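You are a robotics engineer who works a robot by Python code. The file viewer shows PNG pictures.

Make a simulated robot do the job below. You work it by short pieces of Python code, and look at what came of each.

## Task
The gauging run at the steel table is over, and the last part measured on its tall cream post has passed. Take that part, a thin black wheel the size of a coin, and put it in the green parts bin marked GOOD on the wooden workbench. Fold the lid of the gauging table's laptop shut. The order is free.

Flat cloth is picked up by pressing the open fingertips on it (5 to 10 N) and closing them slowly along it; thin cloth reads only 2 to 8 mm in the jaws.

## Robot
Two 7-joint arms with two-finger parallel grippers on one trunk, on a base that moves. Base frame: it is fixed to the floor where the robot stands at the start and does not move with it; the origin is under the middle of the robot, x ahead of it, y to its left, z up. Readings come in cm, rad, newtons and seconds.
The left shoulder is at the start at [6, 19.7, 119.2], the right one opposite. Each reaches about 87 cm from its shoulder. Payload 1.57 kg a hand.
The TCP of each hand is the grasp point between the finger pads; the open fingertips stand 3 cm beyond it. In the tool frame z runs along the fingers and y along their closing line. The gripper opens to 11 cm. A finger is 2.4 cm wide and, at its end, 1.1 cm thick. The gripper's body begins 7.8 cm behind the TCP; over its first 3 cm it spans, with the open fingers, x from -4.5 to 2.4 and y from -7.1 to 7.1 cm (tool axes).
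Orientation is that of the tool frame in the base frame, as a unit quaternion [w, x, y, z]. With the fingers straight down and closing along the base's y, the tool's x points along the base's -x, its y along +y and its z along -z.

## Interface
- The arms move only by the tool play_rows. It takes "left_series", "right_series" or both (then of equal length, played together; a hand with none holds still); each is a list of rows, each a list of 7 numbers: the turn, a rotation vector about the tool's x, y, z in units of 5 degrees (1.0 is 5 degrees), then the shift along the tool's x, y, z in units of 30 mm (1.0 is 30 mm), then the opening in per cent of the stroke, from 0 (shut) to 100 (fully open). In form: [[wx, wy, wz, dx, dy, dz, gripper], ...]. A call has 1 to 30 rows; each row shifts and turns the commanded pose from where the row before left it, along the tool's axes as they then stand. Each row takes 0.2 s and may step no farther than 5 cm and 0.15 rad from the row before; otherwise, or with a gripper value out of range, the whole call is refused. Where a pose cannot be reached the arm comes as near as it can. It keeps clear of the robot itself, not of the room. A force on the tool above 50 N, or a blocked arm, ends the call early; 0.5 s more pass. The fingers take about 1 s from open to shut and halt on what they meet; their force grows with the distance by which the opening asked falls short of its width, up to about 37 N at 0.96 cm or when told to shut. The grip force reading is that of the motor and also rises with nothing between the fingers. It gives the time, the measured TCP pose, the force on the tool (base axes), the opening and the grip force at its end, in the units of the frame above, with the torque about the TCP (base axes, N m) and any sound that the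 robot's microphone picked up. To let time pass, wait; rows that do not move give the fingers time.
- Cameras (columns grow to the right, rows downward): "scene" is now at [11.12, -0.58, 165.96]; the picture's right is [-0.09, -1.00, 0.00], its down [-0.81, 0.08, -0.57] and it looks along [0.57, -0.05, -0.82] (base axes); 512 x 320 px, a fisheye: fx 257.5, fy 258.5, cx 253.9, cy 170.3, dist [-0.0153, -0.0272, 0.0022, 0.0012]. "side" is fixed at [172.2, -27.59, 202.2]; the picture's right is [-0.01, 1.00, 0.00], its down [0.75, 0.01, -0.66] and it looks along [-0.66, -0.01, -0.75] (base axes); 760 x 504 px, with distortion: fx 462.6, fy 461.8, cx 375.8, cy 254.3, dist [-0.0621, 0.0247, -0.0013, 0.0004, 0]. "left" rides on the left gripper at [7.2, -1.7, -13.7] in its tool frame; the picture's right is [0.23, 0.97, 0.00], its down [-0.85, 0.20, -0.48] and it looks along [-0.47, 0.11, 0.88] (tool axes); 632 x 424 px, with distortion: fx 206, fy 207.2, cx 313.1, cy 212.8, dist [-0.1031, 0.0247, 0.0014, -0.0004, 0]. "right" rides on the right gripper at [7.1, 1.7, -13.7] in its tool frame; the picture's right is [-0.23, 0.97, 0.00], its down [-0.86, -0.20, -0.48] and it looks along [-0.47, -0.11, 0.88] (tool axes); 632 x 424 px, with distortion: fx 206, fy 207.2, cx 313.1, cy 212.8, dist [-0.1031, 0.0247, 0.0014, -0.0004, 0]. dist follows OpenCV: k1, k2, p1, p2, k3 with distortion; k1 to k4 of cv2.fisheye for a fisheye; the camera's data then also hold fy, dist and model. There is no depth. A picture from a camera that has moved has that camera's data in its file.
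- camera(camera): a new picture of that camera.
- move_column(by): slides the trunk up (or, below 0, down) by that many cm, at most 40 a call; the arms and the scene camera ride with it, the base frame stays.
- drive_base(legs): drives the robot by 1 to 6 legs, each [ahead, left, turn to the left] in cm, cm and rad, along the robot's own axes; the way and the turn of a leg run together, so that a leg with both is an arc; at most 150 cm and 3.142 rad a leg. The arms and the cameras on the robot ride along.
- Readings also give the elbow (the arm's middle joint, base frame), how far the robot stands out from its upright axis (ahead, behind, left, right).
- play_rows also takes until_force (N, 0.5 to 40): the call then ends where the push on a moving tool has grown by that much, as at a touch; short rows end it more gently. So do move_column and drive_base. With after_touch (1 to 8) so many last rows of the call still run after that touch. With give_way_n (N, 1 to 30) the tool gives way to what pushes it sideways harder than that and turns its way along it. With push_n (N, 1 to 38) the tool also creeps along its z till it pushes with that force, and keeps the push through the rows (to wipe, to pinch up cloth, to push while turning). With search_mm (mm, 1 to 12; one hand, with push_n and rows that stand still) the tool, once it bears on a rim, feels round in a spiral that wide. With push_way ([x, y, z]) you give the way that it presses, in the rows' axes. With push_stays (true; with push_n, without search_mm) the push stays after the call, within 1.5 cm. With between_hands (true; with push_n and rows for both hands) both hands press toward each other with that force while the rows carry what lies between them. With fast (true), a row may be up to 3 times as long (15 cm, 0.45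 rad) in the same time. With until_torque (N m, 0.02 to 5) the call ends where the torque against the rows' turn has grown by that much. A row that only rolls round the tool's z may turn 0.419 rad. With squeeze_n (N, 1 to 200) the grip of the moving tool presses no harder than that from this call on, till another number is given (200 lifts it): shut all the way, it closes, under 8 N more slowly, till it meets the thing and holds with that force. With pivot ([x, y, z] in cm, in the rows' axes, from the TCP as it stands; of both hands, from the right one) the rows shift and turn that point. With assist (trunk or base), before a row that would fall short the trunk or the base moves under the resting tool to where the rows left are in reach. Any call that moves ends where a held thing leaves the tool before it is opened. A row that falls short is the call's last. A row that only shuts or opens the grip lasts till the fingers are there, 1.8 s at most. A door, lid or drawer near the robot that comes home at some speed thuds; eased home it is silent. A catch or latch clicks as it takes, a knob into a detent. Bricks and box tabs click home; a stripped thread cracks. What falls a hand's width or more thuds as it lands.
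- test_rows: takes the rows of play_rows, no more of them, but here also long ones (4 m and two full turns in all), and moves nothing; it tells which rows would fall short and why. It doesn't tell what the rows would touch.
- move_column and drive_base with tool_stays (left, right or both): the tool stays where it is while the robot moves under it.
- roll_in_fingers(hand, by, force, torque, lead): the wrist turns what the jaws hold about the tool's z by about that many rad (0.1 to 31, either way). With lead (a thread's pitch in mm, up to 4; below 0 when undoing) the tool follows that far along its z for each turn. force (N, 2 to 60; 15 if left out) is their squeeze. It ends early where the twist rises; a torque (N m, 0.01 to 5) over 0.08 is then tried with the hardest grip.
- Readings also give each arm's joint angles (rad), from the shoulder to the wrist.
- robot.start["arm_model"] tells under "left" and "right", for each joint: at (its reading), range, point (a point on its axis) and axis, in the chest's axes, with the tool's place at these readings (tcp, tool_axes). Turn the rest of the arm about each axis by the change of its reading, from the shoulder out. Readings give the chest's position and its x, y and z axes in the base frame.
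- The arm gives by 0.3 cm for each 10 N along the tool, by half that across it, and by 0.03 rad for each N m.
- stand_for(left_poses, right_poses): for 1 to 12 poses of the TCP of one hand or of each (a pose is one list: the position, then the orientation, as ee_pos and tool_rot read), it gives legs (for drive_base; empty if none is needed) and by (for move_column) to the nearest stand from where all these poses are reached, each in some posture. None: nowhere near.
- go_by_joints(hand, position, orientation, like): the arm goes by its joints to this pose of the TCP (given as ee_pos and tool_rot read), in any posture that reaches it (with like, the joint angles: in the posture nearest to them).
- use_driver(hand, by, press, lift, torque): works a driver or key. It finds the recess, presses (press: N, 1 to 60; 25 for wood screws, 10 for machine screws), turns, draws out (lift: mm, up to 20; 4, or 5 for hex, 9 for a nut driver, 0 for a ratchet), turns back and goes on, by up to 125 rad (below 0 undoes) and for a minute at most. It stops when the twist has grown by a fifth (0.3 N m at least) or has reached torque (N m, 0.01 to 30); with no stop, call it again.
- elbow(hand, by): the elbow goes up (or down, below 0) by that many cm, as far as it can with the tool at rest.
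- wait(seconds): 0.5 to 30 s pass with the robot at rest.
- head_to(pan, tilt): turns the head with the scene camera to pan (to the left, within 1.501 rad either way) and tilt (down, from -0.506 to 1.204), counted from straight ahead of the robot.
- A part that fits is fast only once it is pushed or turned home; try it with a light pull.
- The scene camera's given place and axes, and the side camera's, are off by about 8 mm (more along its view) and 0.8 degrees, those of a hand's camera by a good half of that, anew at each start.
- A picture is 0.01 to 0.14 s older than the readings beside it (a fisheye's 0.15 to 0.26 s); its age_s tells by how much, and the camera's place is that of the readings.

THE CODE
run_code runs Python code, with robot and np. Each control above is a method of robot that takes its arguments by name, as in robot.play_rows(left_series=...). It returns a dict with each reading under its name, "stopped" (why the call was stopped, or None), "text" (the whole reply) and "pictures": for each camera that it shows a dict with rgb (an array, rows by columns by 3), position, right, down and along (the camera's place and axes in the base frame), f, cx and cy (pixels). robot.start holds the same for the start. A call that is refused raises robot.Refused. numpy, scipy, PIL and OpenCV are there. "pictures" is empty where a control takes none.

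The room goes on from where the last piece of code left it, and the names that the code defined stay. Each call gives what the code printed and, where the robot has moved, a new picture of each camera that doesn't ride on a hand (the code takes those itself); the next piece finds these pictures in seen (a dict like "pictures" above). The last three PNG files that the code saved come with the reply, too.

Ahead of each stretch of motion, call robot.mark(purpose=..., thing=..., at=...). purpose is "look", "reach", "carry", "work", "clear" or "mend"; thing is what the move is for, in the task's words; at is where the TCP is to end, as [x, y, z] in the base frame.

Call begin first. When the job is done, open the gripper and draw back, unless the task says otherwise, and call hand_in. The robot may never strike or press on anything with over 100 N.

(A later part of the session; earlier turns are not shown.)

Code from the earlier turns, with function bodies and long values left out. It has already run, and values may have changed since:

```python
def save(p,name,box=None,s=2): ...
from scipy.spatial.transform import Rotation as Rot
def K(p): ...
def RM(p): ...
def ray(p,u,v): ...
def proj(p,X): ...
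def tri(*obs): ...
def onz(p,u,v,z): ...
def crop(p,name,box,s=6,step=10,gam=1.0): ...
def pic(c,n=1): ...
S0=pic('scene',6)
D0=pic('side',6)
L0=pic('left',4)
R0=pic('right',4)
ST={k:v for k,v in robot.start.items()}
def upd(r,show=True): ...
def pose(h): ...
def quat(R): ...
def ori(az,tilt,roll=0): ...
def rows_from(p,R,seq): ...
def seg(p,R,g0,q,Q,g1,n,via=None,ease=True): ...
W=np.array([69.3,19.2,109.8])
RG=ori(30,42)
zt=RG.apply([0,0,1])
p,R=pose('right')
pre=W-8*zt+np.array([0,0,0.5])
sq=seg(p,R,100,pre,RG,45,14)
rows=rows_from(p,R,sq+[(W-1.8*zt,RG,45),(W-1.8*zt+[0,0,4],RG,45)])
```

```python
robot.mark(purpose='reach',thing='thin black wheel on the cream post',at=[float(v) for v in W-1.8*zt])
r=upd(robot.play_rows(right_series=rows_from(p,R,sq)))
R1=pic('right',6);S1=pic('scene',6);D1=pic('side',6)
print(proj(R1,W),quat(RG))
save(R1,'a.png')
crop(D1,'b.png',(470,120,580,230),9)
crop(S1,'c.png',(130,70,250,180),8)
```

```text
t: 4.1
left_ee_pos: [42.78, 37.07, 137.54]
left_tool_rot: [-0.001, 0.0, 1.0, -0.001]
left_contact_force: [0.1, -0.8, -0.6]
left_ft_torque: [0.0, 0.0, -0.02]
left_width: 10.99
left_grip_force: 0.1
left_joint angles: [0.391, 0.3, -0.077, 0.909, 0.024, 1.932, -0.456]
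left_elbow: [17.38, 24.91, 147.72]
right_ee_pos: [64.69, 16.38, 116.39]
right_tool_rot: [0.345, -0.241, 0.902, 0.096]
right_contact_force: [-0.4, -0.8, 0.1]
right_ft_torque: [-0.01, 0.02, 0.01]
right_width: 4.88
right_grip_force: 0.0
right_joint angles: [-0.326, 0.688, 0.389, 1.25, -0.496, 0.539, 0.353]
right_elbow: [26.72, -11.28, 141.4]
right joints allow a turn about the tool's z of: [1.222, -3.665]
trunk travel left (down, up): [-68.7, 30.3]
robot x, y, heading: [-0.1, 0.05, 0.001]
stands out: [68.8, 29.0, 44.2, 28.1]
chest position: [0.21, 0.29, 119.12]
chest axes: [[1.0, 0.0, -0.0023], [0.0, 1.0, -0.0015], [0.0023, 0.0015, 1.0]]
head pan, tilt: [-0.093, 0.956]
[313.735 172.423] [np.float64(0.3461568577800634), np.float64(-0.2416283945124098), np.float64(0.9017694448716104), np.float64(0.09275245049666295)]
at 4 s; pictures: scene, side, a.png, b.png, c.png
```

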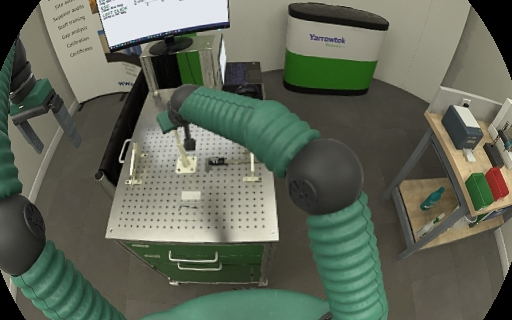

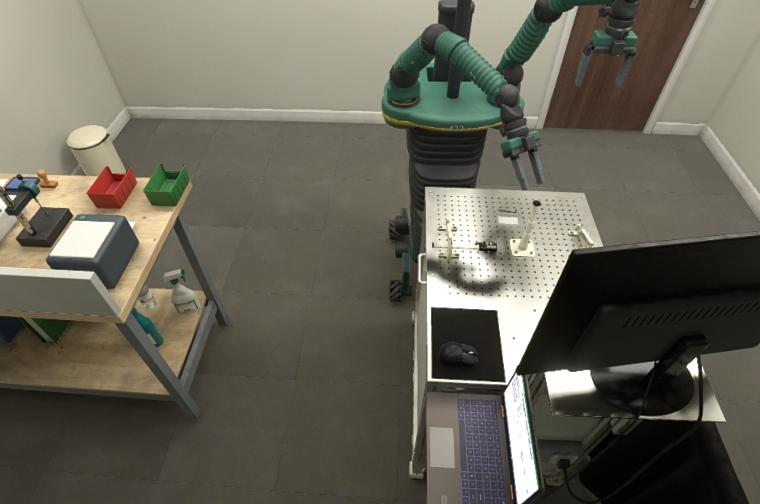

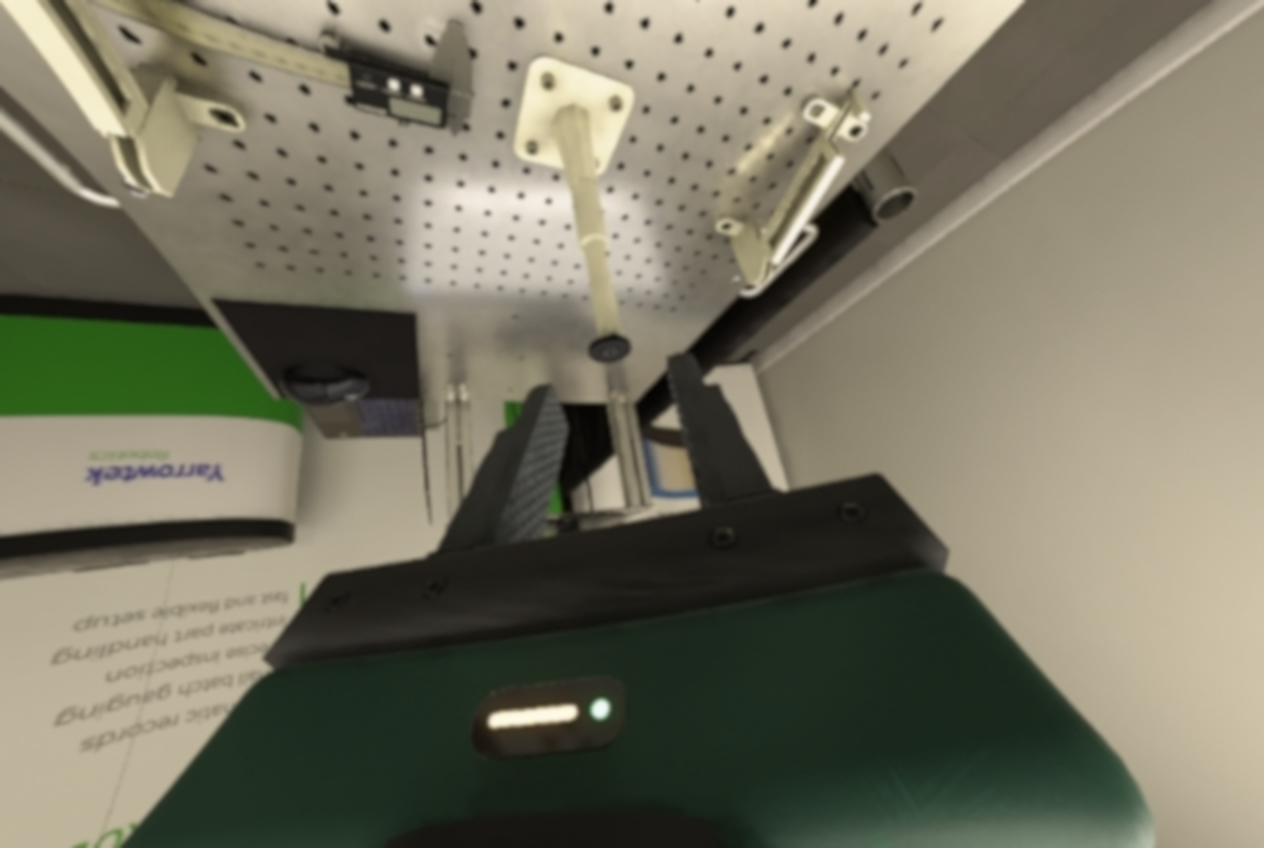

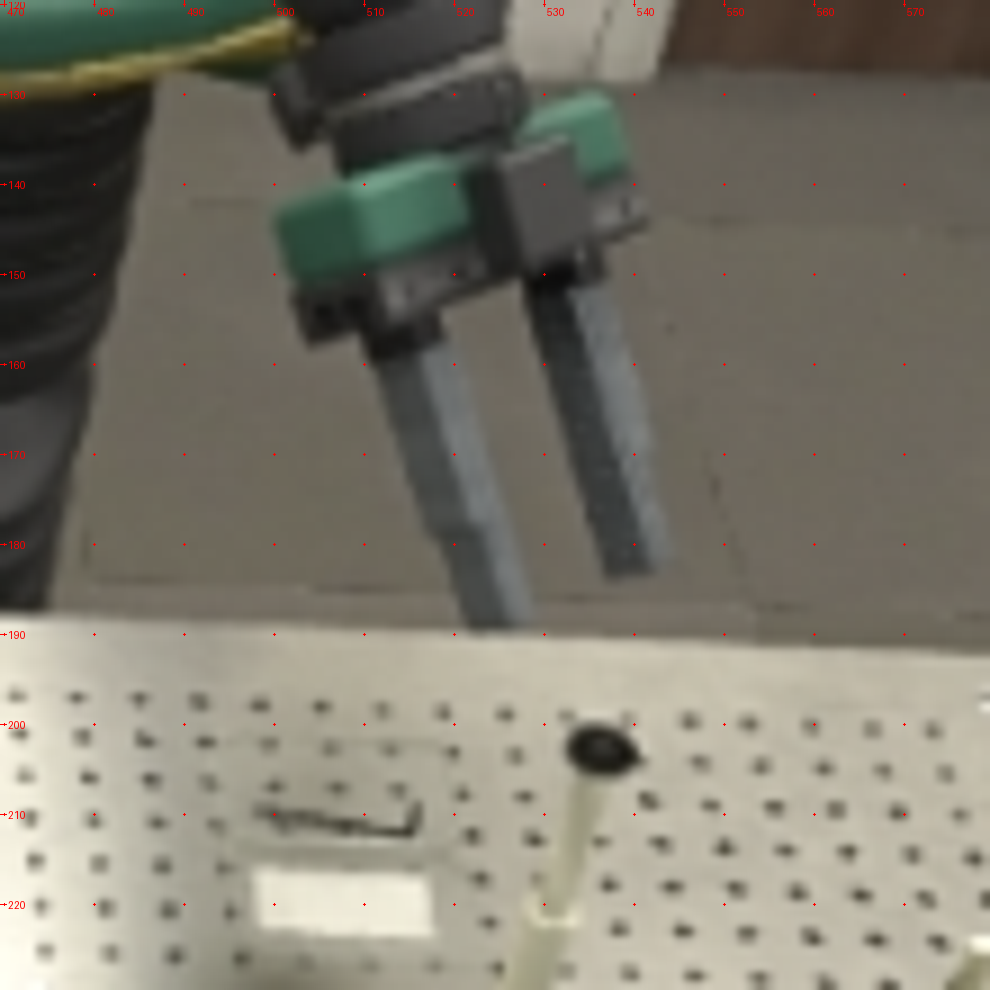

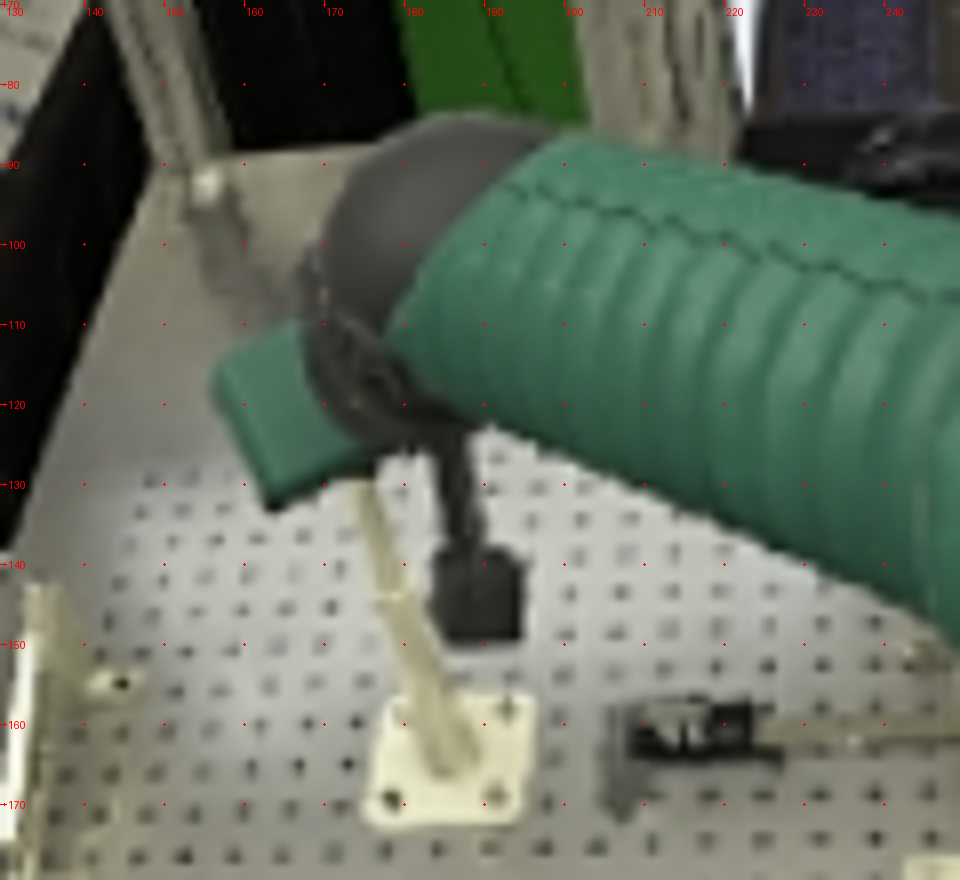

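```python
p1,Q1=pose('right')
crop(R1,'a.png',(240,140,390,280),8,gam=.7)
crop(R1,'b.png',(230,0,350,130),8)
crop(D1,'c.png',(510,165,555,215),20,step=5)
w=4.88/2
for sy in(-1,1):
    for x in (-1.2,0,1.2):
        X=p1+Q1.apply([x,sy*w,3]);X2=p1+Q1.apply([x,sy*(w+1.1),3]);print(sy,x,proj(R1,X),proj(R1,X2),proj(D1,X),proj(D1,X2))
print(tri((R1,304.3,173.8),(D1,536.4,202.8)),tri((R1,304.3,173.8),(D1,536.4,202.8),(S0,173.9,126.6)))
```

```text
-1 -1.2 [291.342 212.872] [280.087 215.232] [528.949 187.937] [526.092 189.152]
-1 0 [287.687 201.469] [276.137 203.988] [526.241 188.299] [523.398 189.505]
-1 1.2 [283.833 189.399] [271.982 192.092] [523.575 188.656] [520.747 189.854]
1 -1.2 [343.179 202.062] [355.167 199.576] [541.42  182.636] [544.185 181.46 ]
1 0 [340.983 190.016] [353.323 187.404] [538.648 183.035] [541.4   181.867]
1 1.2 [338.63  177.251] [351.334 174.506] [535.92  183.428] [538.659 182.268]
(array([ 69.602,  18.527, 110.036]), [0.4, 0.4]) (array([ 69.474,  18.834, 109.995]), [0.69, 0.16, 0.56])
at 4 s; pictures: a.png, b.png, c.png
```

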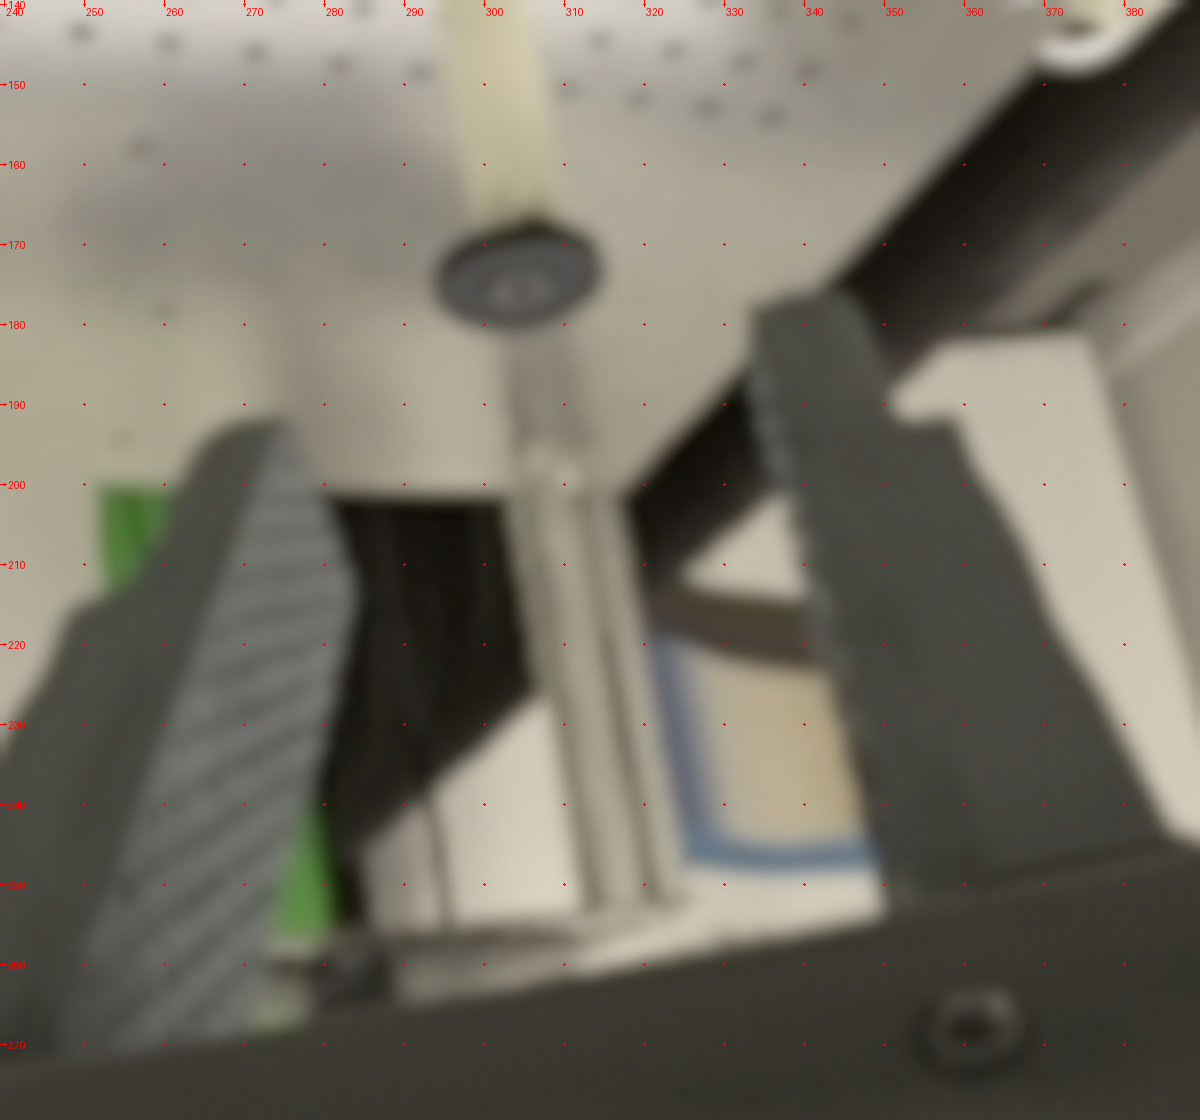

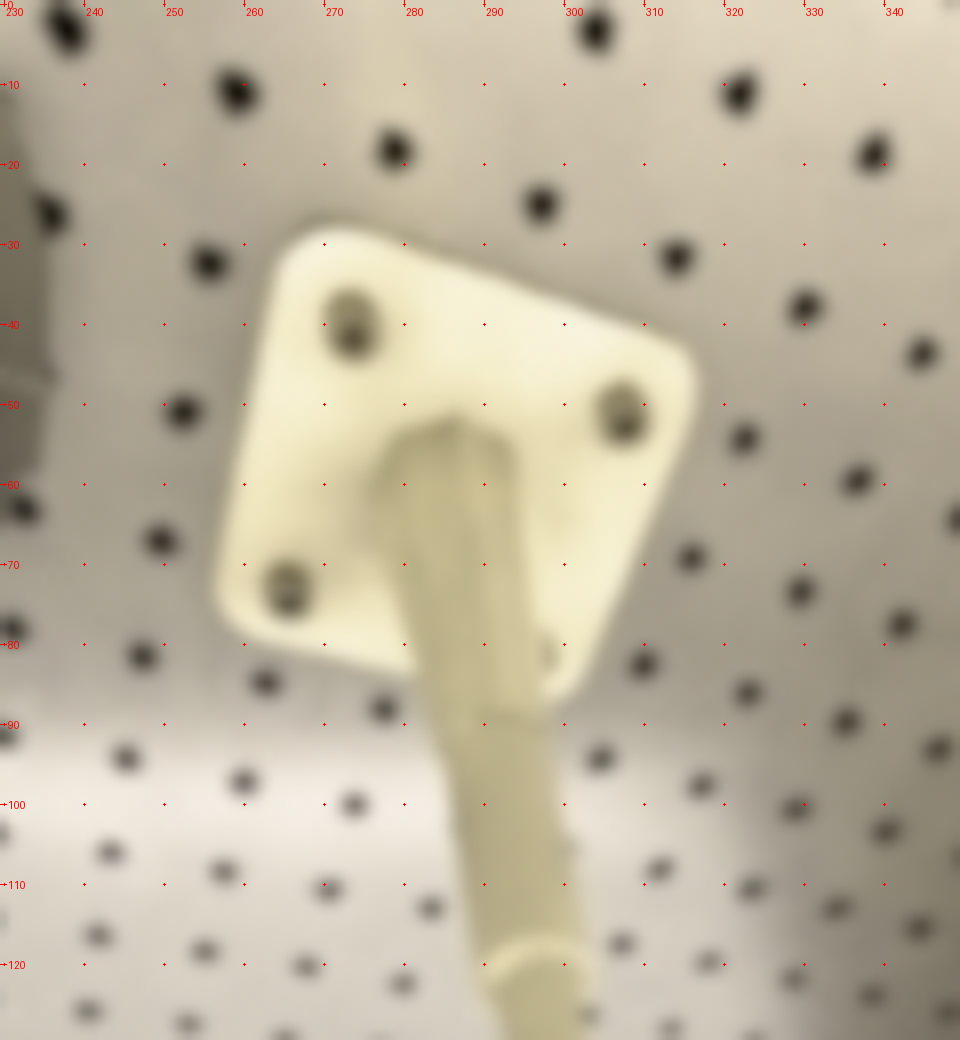

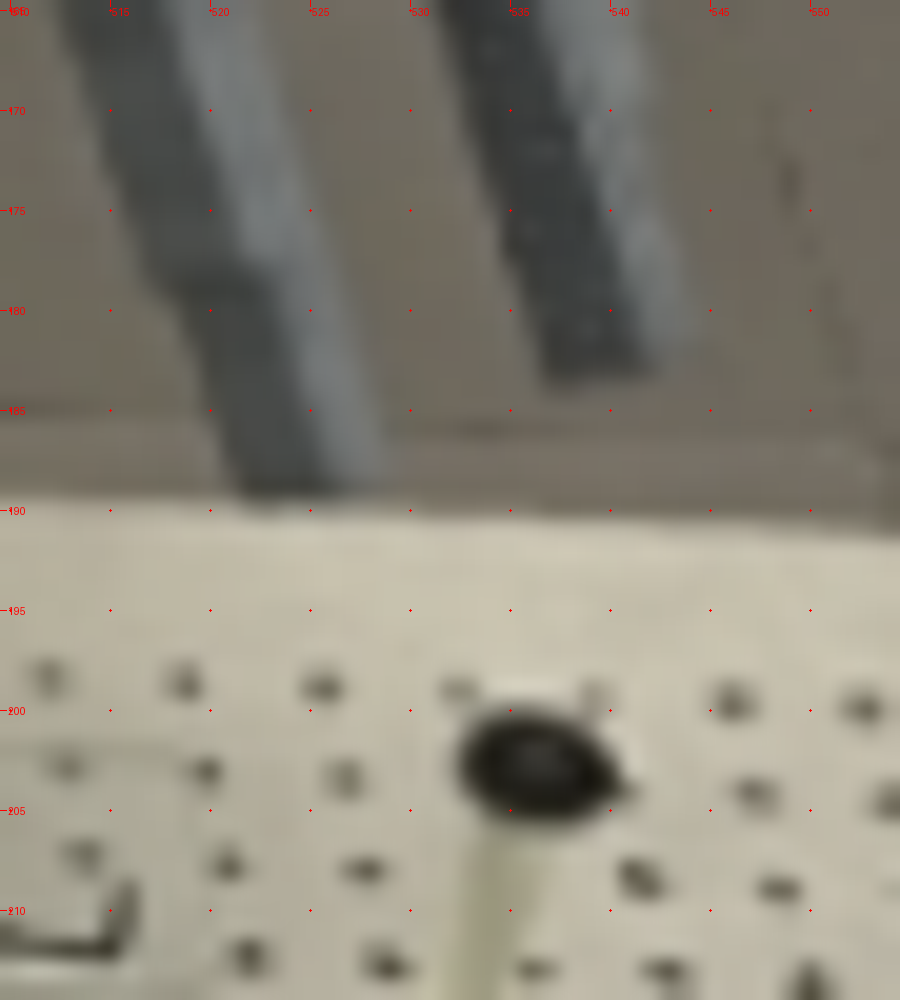

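```python
for du in (5.4,6.2,7):
    X,e=tri((R1,304.3+du,173.8-1.2),(D1,535.7,202.4)); print(X,e,Q1.inv().apply(X-p1))
W2=tri((R1,304.3+6.2,173.8-1.2),(D1,535.7,202.4))[0]
print('dia',21.3/206*np.linalg.norm(W2-R1['position']))
```

```text
[ 69.178  18.733 109.976] [0.09, 0.09] [ 0.523 -0.257  8.153]
[ 69.149  18.779 109.972] [0.05, 0.05] [ 0.528 -0.202  8.155]
[ 69.119  18.826 109.967] [0.01, 0.01] [ 0.534 -0.147  8.157]
dia 2.383515168771075
at 4 s; pictures: none, as the robot has not moved
```

```python
G=W2-1.7*zt
robot.mark(purpose='reach',thing='thin black wheel on the cream post',at=[float(v) for v in G])
p,R=pose('right')
r=upd(robot.play_rows(right_series=rows_from(p,R,seg(p,R,45,G,RG,45,6))))
print(G)
R2=pic('right',6);D2=pic('side',6)
p2,Q2=pose('right')
print(proj(R2,W2)-[6.8,-1.3],proj(R2,p2+Q2.apply([0,0,1.7]))-[6.8,-1.3])
crop(R2,'a.png',(240,140,390,280),8,gam=.7)
crop(D2,'c.png',(510,175,560,225),18,step=5)
```

```text
t: 5.7
left_ee_pos: [42.81, 37.08, 137.53]
left_tool_rot: [-0.001, 0.0, 1.0, -0.001]
left_contact_force: [-0.4, -0.5, -0.3]
left_ft_torque: [-0.01, -0.01, 0.01]
left_width: 10.99
left_grip_force: 0.0
left_joint angles: [0.391, 0.3, -0.077, 0.909, 0.024, 1.932, -0.456]
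left_elbow: [17.38, 24.91, 147.72]
right_ee_pos: [68.02, 18.18, 111.38]
right_tool_rot: [0.345, -0.243, 0.902, 0.089]
right_contact_force: [-0.4, 0.1, 0.3]
right_ft_torque: [-0.01, -0.02, -0.01]
right_width: 4.88
right_grip_force: 0.0
right_joint angles: [-0.379, 0.883, 0.351, 1.056, -0.524, 0.536, 0.333]
right_elbow: [29.81, -8.87, 136.02]
right joints allow a turn about the tool's z of: [1.047, -3.665]
trunk travel left (down, up): [-68.7, 30.3]
robot x, y, heading: [-0.1, 0.05, 0.001]
stands out: [72.3, 29.0, 44.2, 28.2]
chest position: [0.25, 0.31, 119.12]
chest axes: [[1.0, 0.0, -0.0026], [0.0, 1.0, -0.0017], [0.0026, 0.0017, 1.0]]
head pan, tilt: [-0.093, 0.956]
[ 68.164  18.211 111.235]
[308.727 201.785] [309.134 202.581]
at 6 s; pictures: scene, side, a.png, c.png
```

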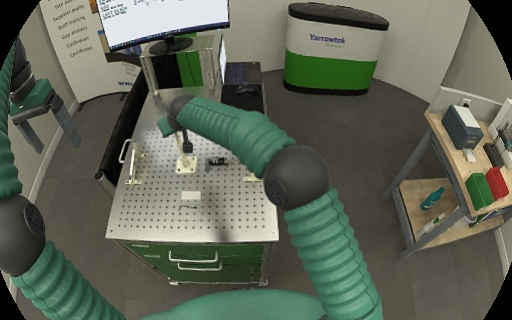

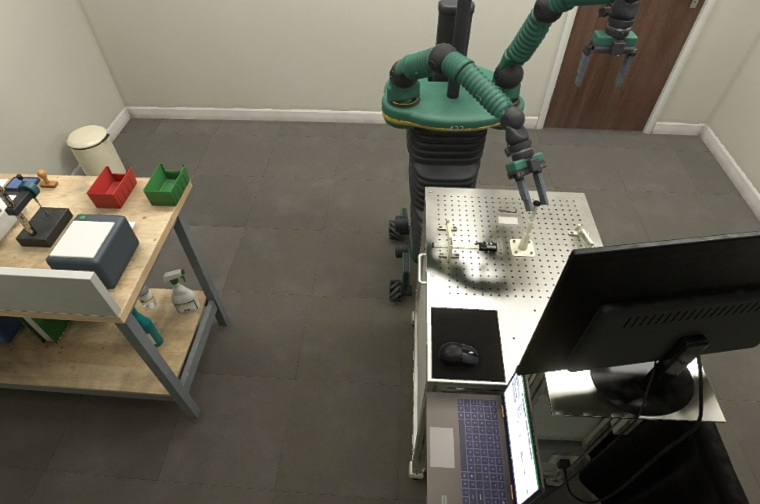

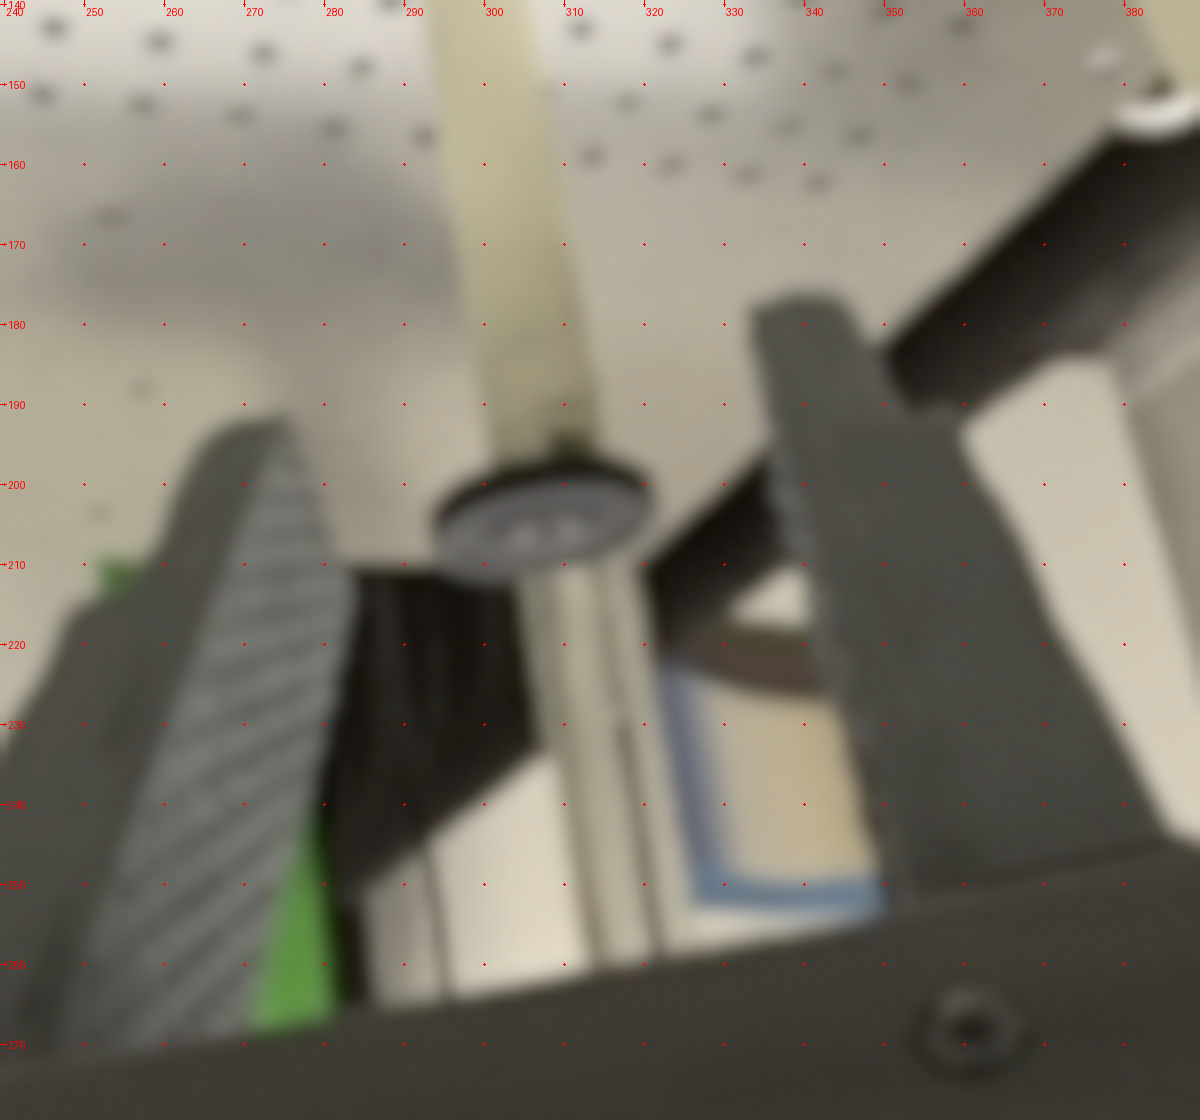

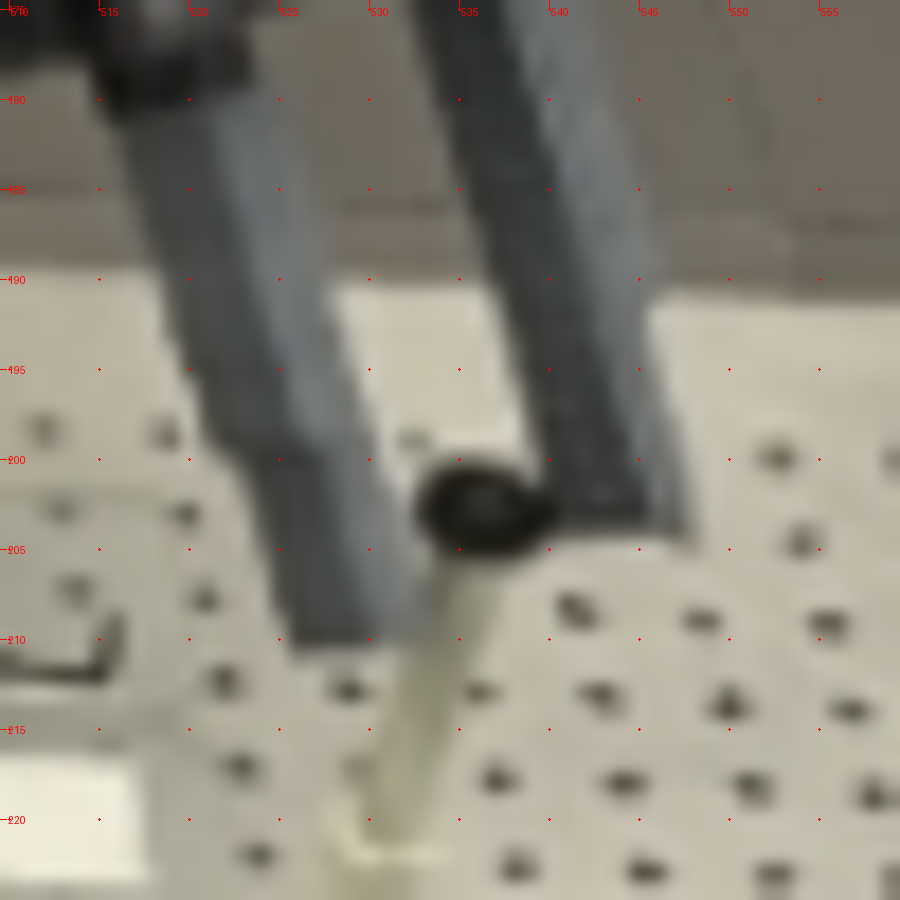

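```python
r=upd(robot.play_rows(right_series=[[0,0,0,-0.03,-0.045,0.08,33],[0,0,0,0,0,0,0]],squeeze_n=9))
R3=pic('right',4);D3=pic('side',4)
crop(R3,'a.png',(240,140,390,280),6,gam=.7)
crop(D3,'c.png',(510,175,560,225),14,step=5)
```

```text
t: 7.7
left_ee_pos: [42.78, 37.07, 137.55]
left_tool_rot: [-0.001, 0.0, 1.0, -0.001]
left_contact_force: [-0.2, -0.2, 0.1]
left_ft_torque: [0.01, 0.01, 0.01]
left_width: 10.99
left_grip_force: 0.0
left_joint angles: [0.391, 0.3, -0.077, 0.909, 0.024, 1.932, -0.456]
left_elbow: [17.38, 24.91, 147.72]
right_ee_pos: [68.45, 18.28, 111.18]
right_tool_rot: [0.344, -0.243, 0.902, 0.089]
right_contact_force: [-0.9, 0.4, 1.3]
right_ft_torque: [0.02, -0.03, -0.01]
right_width: 2.32
right_grip_force: 6.1
right_joint angles: [-0.38, 0.899, 0.353, 1.03, -0.522, 0.546, 0.325]
right_elbow: [30.21, -8.81, 135.84]
right joints allow a turn about the tool's z of: [1.222, -3.665]
trunk travel left (down, up): [-68.7, 30.3]
robot x, y, heading: [-0.1, 0.05, 0.001]
stands out: [72.0, 29.0, 44.2, 28.3]
chest position: [0.22, 0.3, 119.12]
chest axes: [[1.0, 0.0, -0.0024], [0.0, 1.0, -0.0016], [0.0024, 0.0016, 1.0]]
head pan, tilt: [-0.093, 0.956]
at 8 s; pictures: scene, side, a.png, c.png
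```

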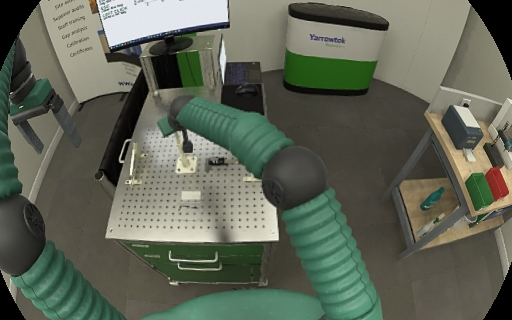

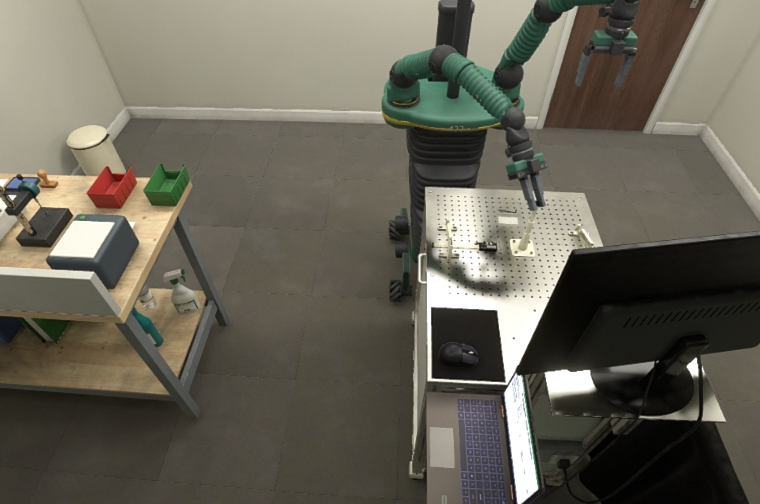

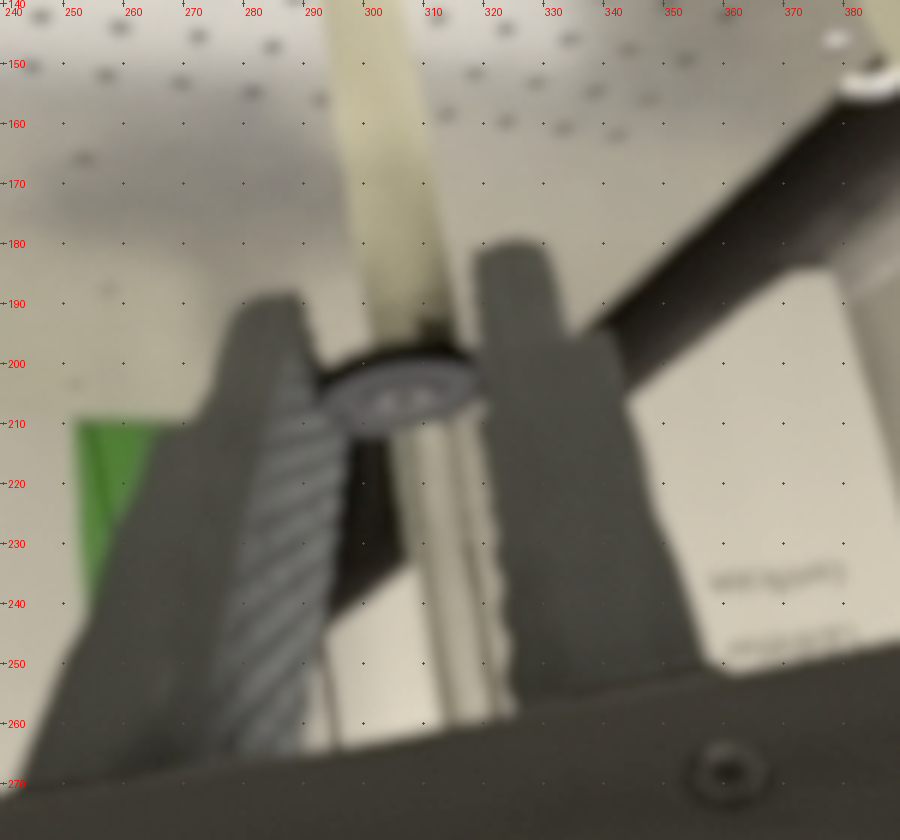

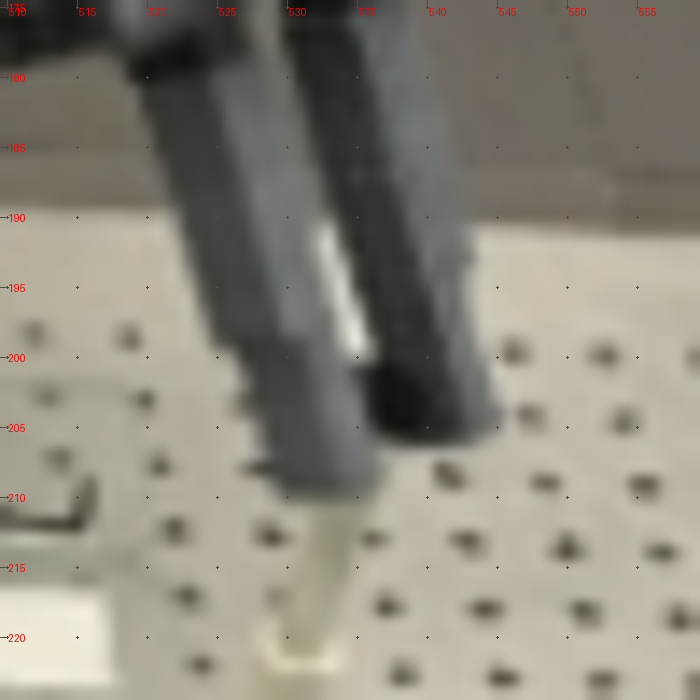

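```python
p,R=pose('right')
T=p+[0,0,3.5]
robot.mark(purpose='carry',thing='thin black wheel',at=[float(v) for v in T])
r=upd(robot.play_rows(right_series=rows_from(p,R,seg(p,R,0,T,R,0,6)),until_force=8))
R4=pic('right',4);D4=pic('side',4)
crop(R4,'a.png',(240,120,390,260),6,gam=.7)
crop(D4,'c.png',(510,170,560,220),14,step=5)
```

```text
t: 9.8
left_ee_pos: [42.78, 37.08, 137.54]
left_tool_rot: [-0.001, 0.0, 1.0, -0.001]
left_contact_force: [0.4, -0.1, 0.0]
left_ft_torque: [0.01, 0.04, 0.01]
left_width: 10.99
left_grip_force: 0.1
left_joint angles: [0.391, 0.3, -0.077, 0.909, 0.024, 1.932, -0.456]
left_elbow: [17.38, 24.91, 147.72]
right_ee_pos: [68.25, 18.3, 114.58]
right_tool_rot: [0.344, -0.243, 0.902, 0.089]
right_contact_force: [0.4, 0.6, 0.7]
right_ft_torque: [-0.02, 0.05, -0.02]
right_width: 2.32
right_grip_force: 6.0
right_joint angles: [-0.375, 0.864, 0.379, 0.983, -0.497, 0.628, 0.29]
right_elbow: [29.33, -9.26, 136.92]
right joints allow a turn about the tool's z of: [1.222, -3.491]
trunk travel left (down, up): [-68.7, 30.3]
robot x, y, heading: [-0.1, 0.05, 0.001]
stands out: [71.8, 29.0, 44.2, 28.2]
chest position: [0.22, 0.3, 119.12]
chest axes: [[1.0, 0.0, -0.0024], [0.0, 1.0, -0.0016], [0.0024, 0.0016, 1.0]]
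head pan, tilt: [-0.093, 0.956]
at 10 s; pictures: scene, side, a.png, c.png
```

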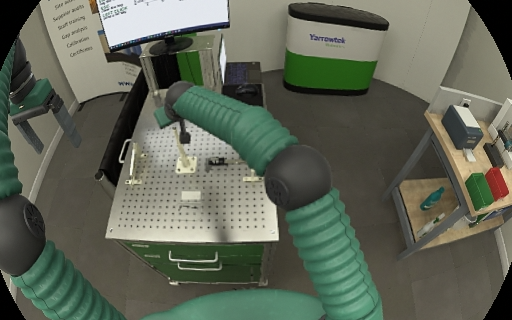

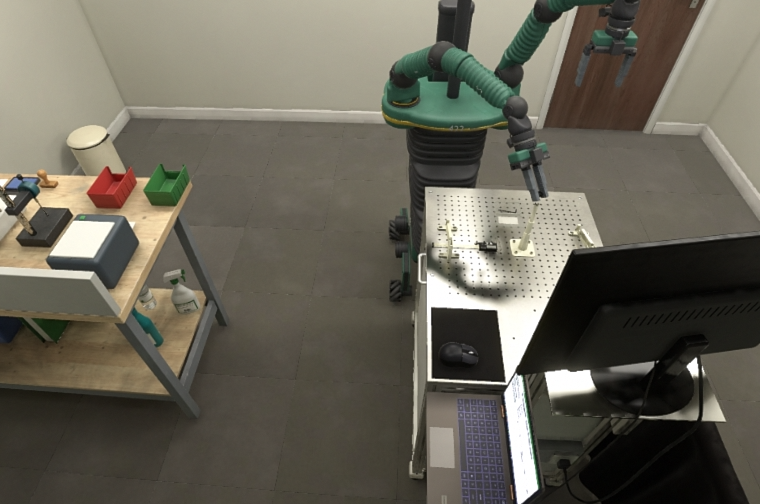

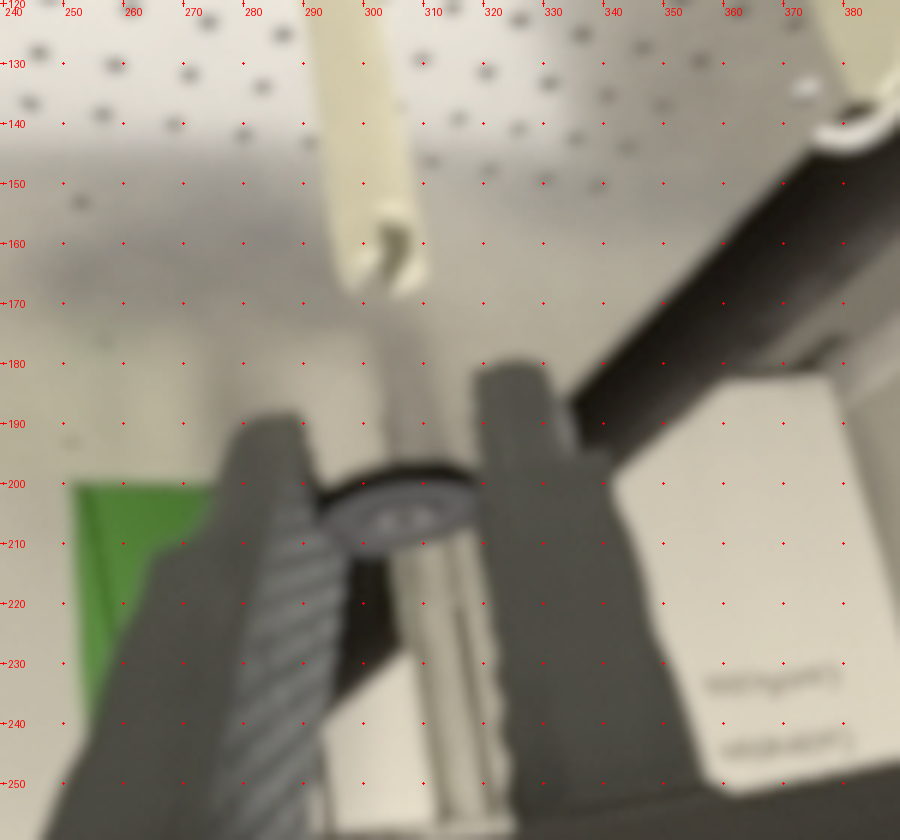

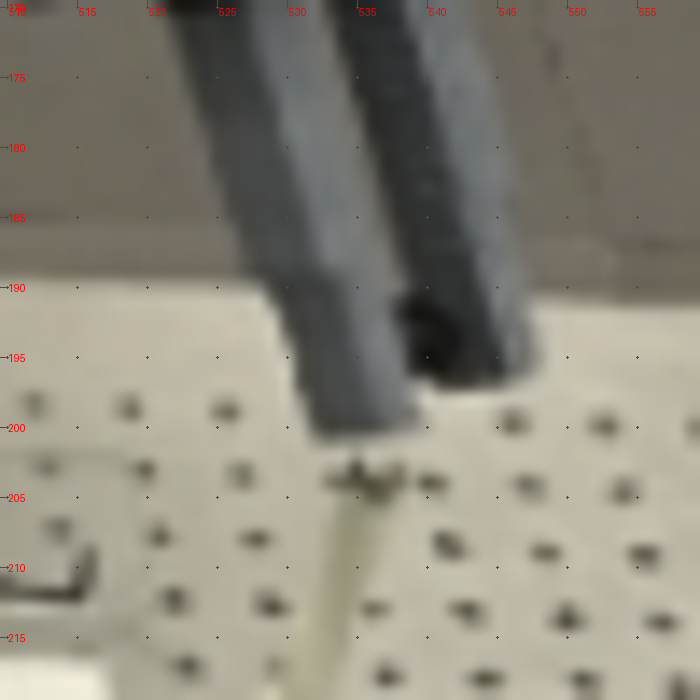

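```python
p,R=pose('right')
C=np.array([30,-47,108.]);RC=ori(-3,28)
sq=seg(p,R,0,C,RC,0,24,via=[[52,-20,122]])
rows=rows_from(p,R,sq+[(np.array([40,-48,100.]),ori(-1,18),0),(np.array([41,-48,92.]),ori(-1,18),0)])
print(np.linalg.norm(np.array(rows)[:24,3:6],axis=1).max()*3,robot.test_rows(right_series=rows)['text'])
```

```text
4.281589620438255 every row is in reach
at 10 s; pictures: scene, side
```

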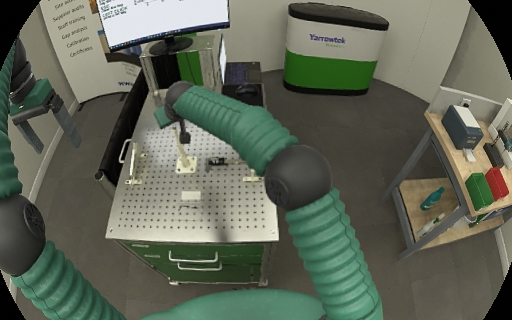

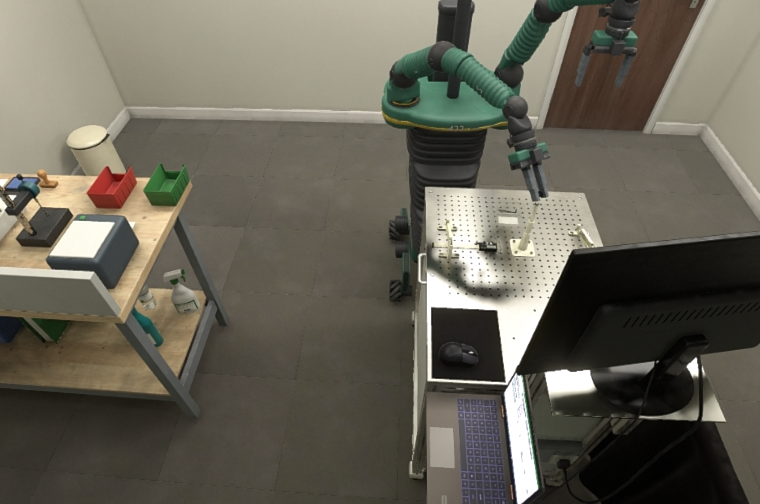

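```python
robot.mark(purpose='carry',thing='thin black wheel to the green GOOD bin',at=[30,-106,108])
r=upd(robot.play_rows(right_series=rows_from(p,R,sq)))
if r['stopped'] is None and r['right_width']>2 and np.linalg.norm(pose('right')[0]-C)<2:
    S5=pic('scene',4);R5=pic('right',4)
    r=upd(robot.drive_base(legs=[[0,-59,0]]))
R6=pic('right',6);D6=pic('side',6);S6=pic('scene',6)
save(np.rot90(R6['rgb'],2).copy(),'a.png');save(S6,'b.png',s=3)
```

```text
t: 15.8
left_ee_pos: [42.77, 36.86, 137.54]
left_tool_rot: [-0.001, 0.0, 1.0, 0.0]
left_contact_force: [-0.7, 0.3, -0.5]
left_ft_torque: [0.0, 0.0, -0.03]
left_width: 10.99
left_grip_force: 0.0
left_joint angles: [0.391, 0.305, -0.077, 0.908, 0.024, 1.93, -0.456]
left_elbow: [17.58, 24.92, 147.64]
right_ee_pos: [29.99, -47.05, 107.69]
right_tool_rot: [0.243, 0.029, 0.969, -0.004]
right_contact_force: [0.2, 1.0, 0.3]
right_ft_torque: [0.0, 0.01, 0.01]
right_width: 2.32
right_grip_force: 6.2
right_joint angles: [1.077, 0.082, -0.066, 2.328, 0.789, 0.644, -1.709]
right_elbow: [8.63, -25.2, 150.03]
right joints allow a turn about the tool's z of: [4.712, -1.222]
trunk travel left (down, up): [-68.7, 30.3]
robot x, y, heading: [-0.1, 0.05, 0.001]
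stands out: [47.7, 29.0, 44.0, 52.5]
chest position: [0.23, 0.04, 119.13]
chest axes: [[1.0, 0.0, -0.0013], [0.0, 1.0, 0.0002], [0.0013, -0.0002, 1.0]]
head pan, tilt: [-0.093, 0.956]
t: 19.7
left_ee_pos: [42.65, -23.31, 137.52]
left_tool_rot: [-0.002, 0.009, 1.0, 0.0]
left_contact_force: [0.4, 0.3, 0.1]
left_ft_torque: [0.01, -0.01, -0.01]
left_width: 10.99
left_grip_force: 0.0
left_joint angles: [0.391, 0.305, -0.075, 0.908, 0.024, 1.93, -0.456]
left_elbow: [17.33, -34.88, 147.8]
right_ee_pos: [28.62, -107.08, 107.51]
right_tool_rot: [0.244, 0.037, 0.969, -0.006]
right_contact_force: [-0.2, -0.3, 0.0]
right_ft_torque: [-0.02, 0.03, 0.0]
right_width: 2.32
right_grip_force: 5.9
right_joint angles: [1.077, 0.086, -0.066, 2.328, 0.789, 0.646, -1.709]
right_elbow: [7.68, -84.61, 149.89]
trunk travel left (down, up): [-68.7, 30.3]
robot x, y, heading: [-0.61, -58.98, -0.022]
stands out: [47.7, 29.3, 43.9, 52.7]
chest position: [-0.49, -59.42, 119.08]
chest axes: [[0.9999, -0.0166, -0.0013], [0.0166, 0.9999, 0.0008], [0.0013, -0.0008, 1.0]]
head pan, tilt: [-0.093, 0.956]
at 20 s; pictures: scene, side, a.png, b.png
```

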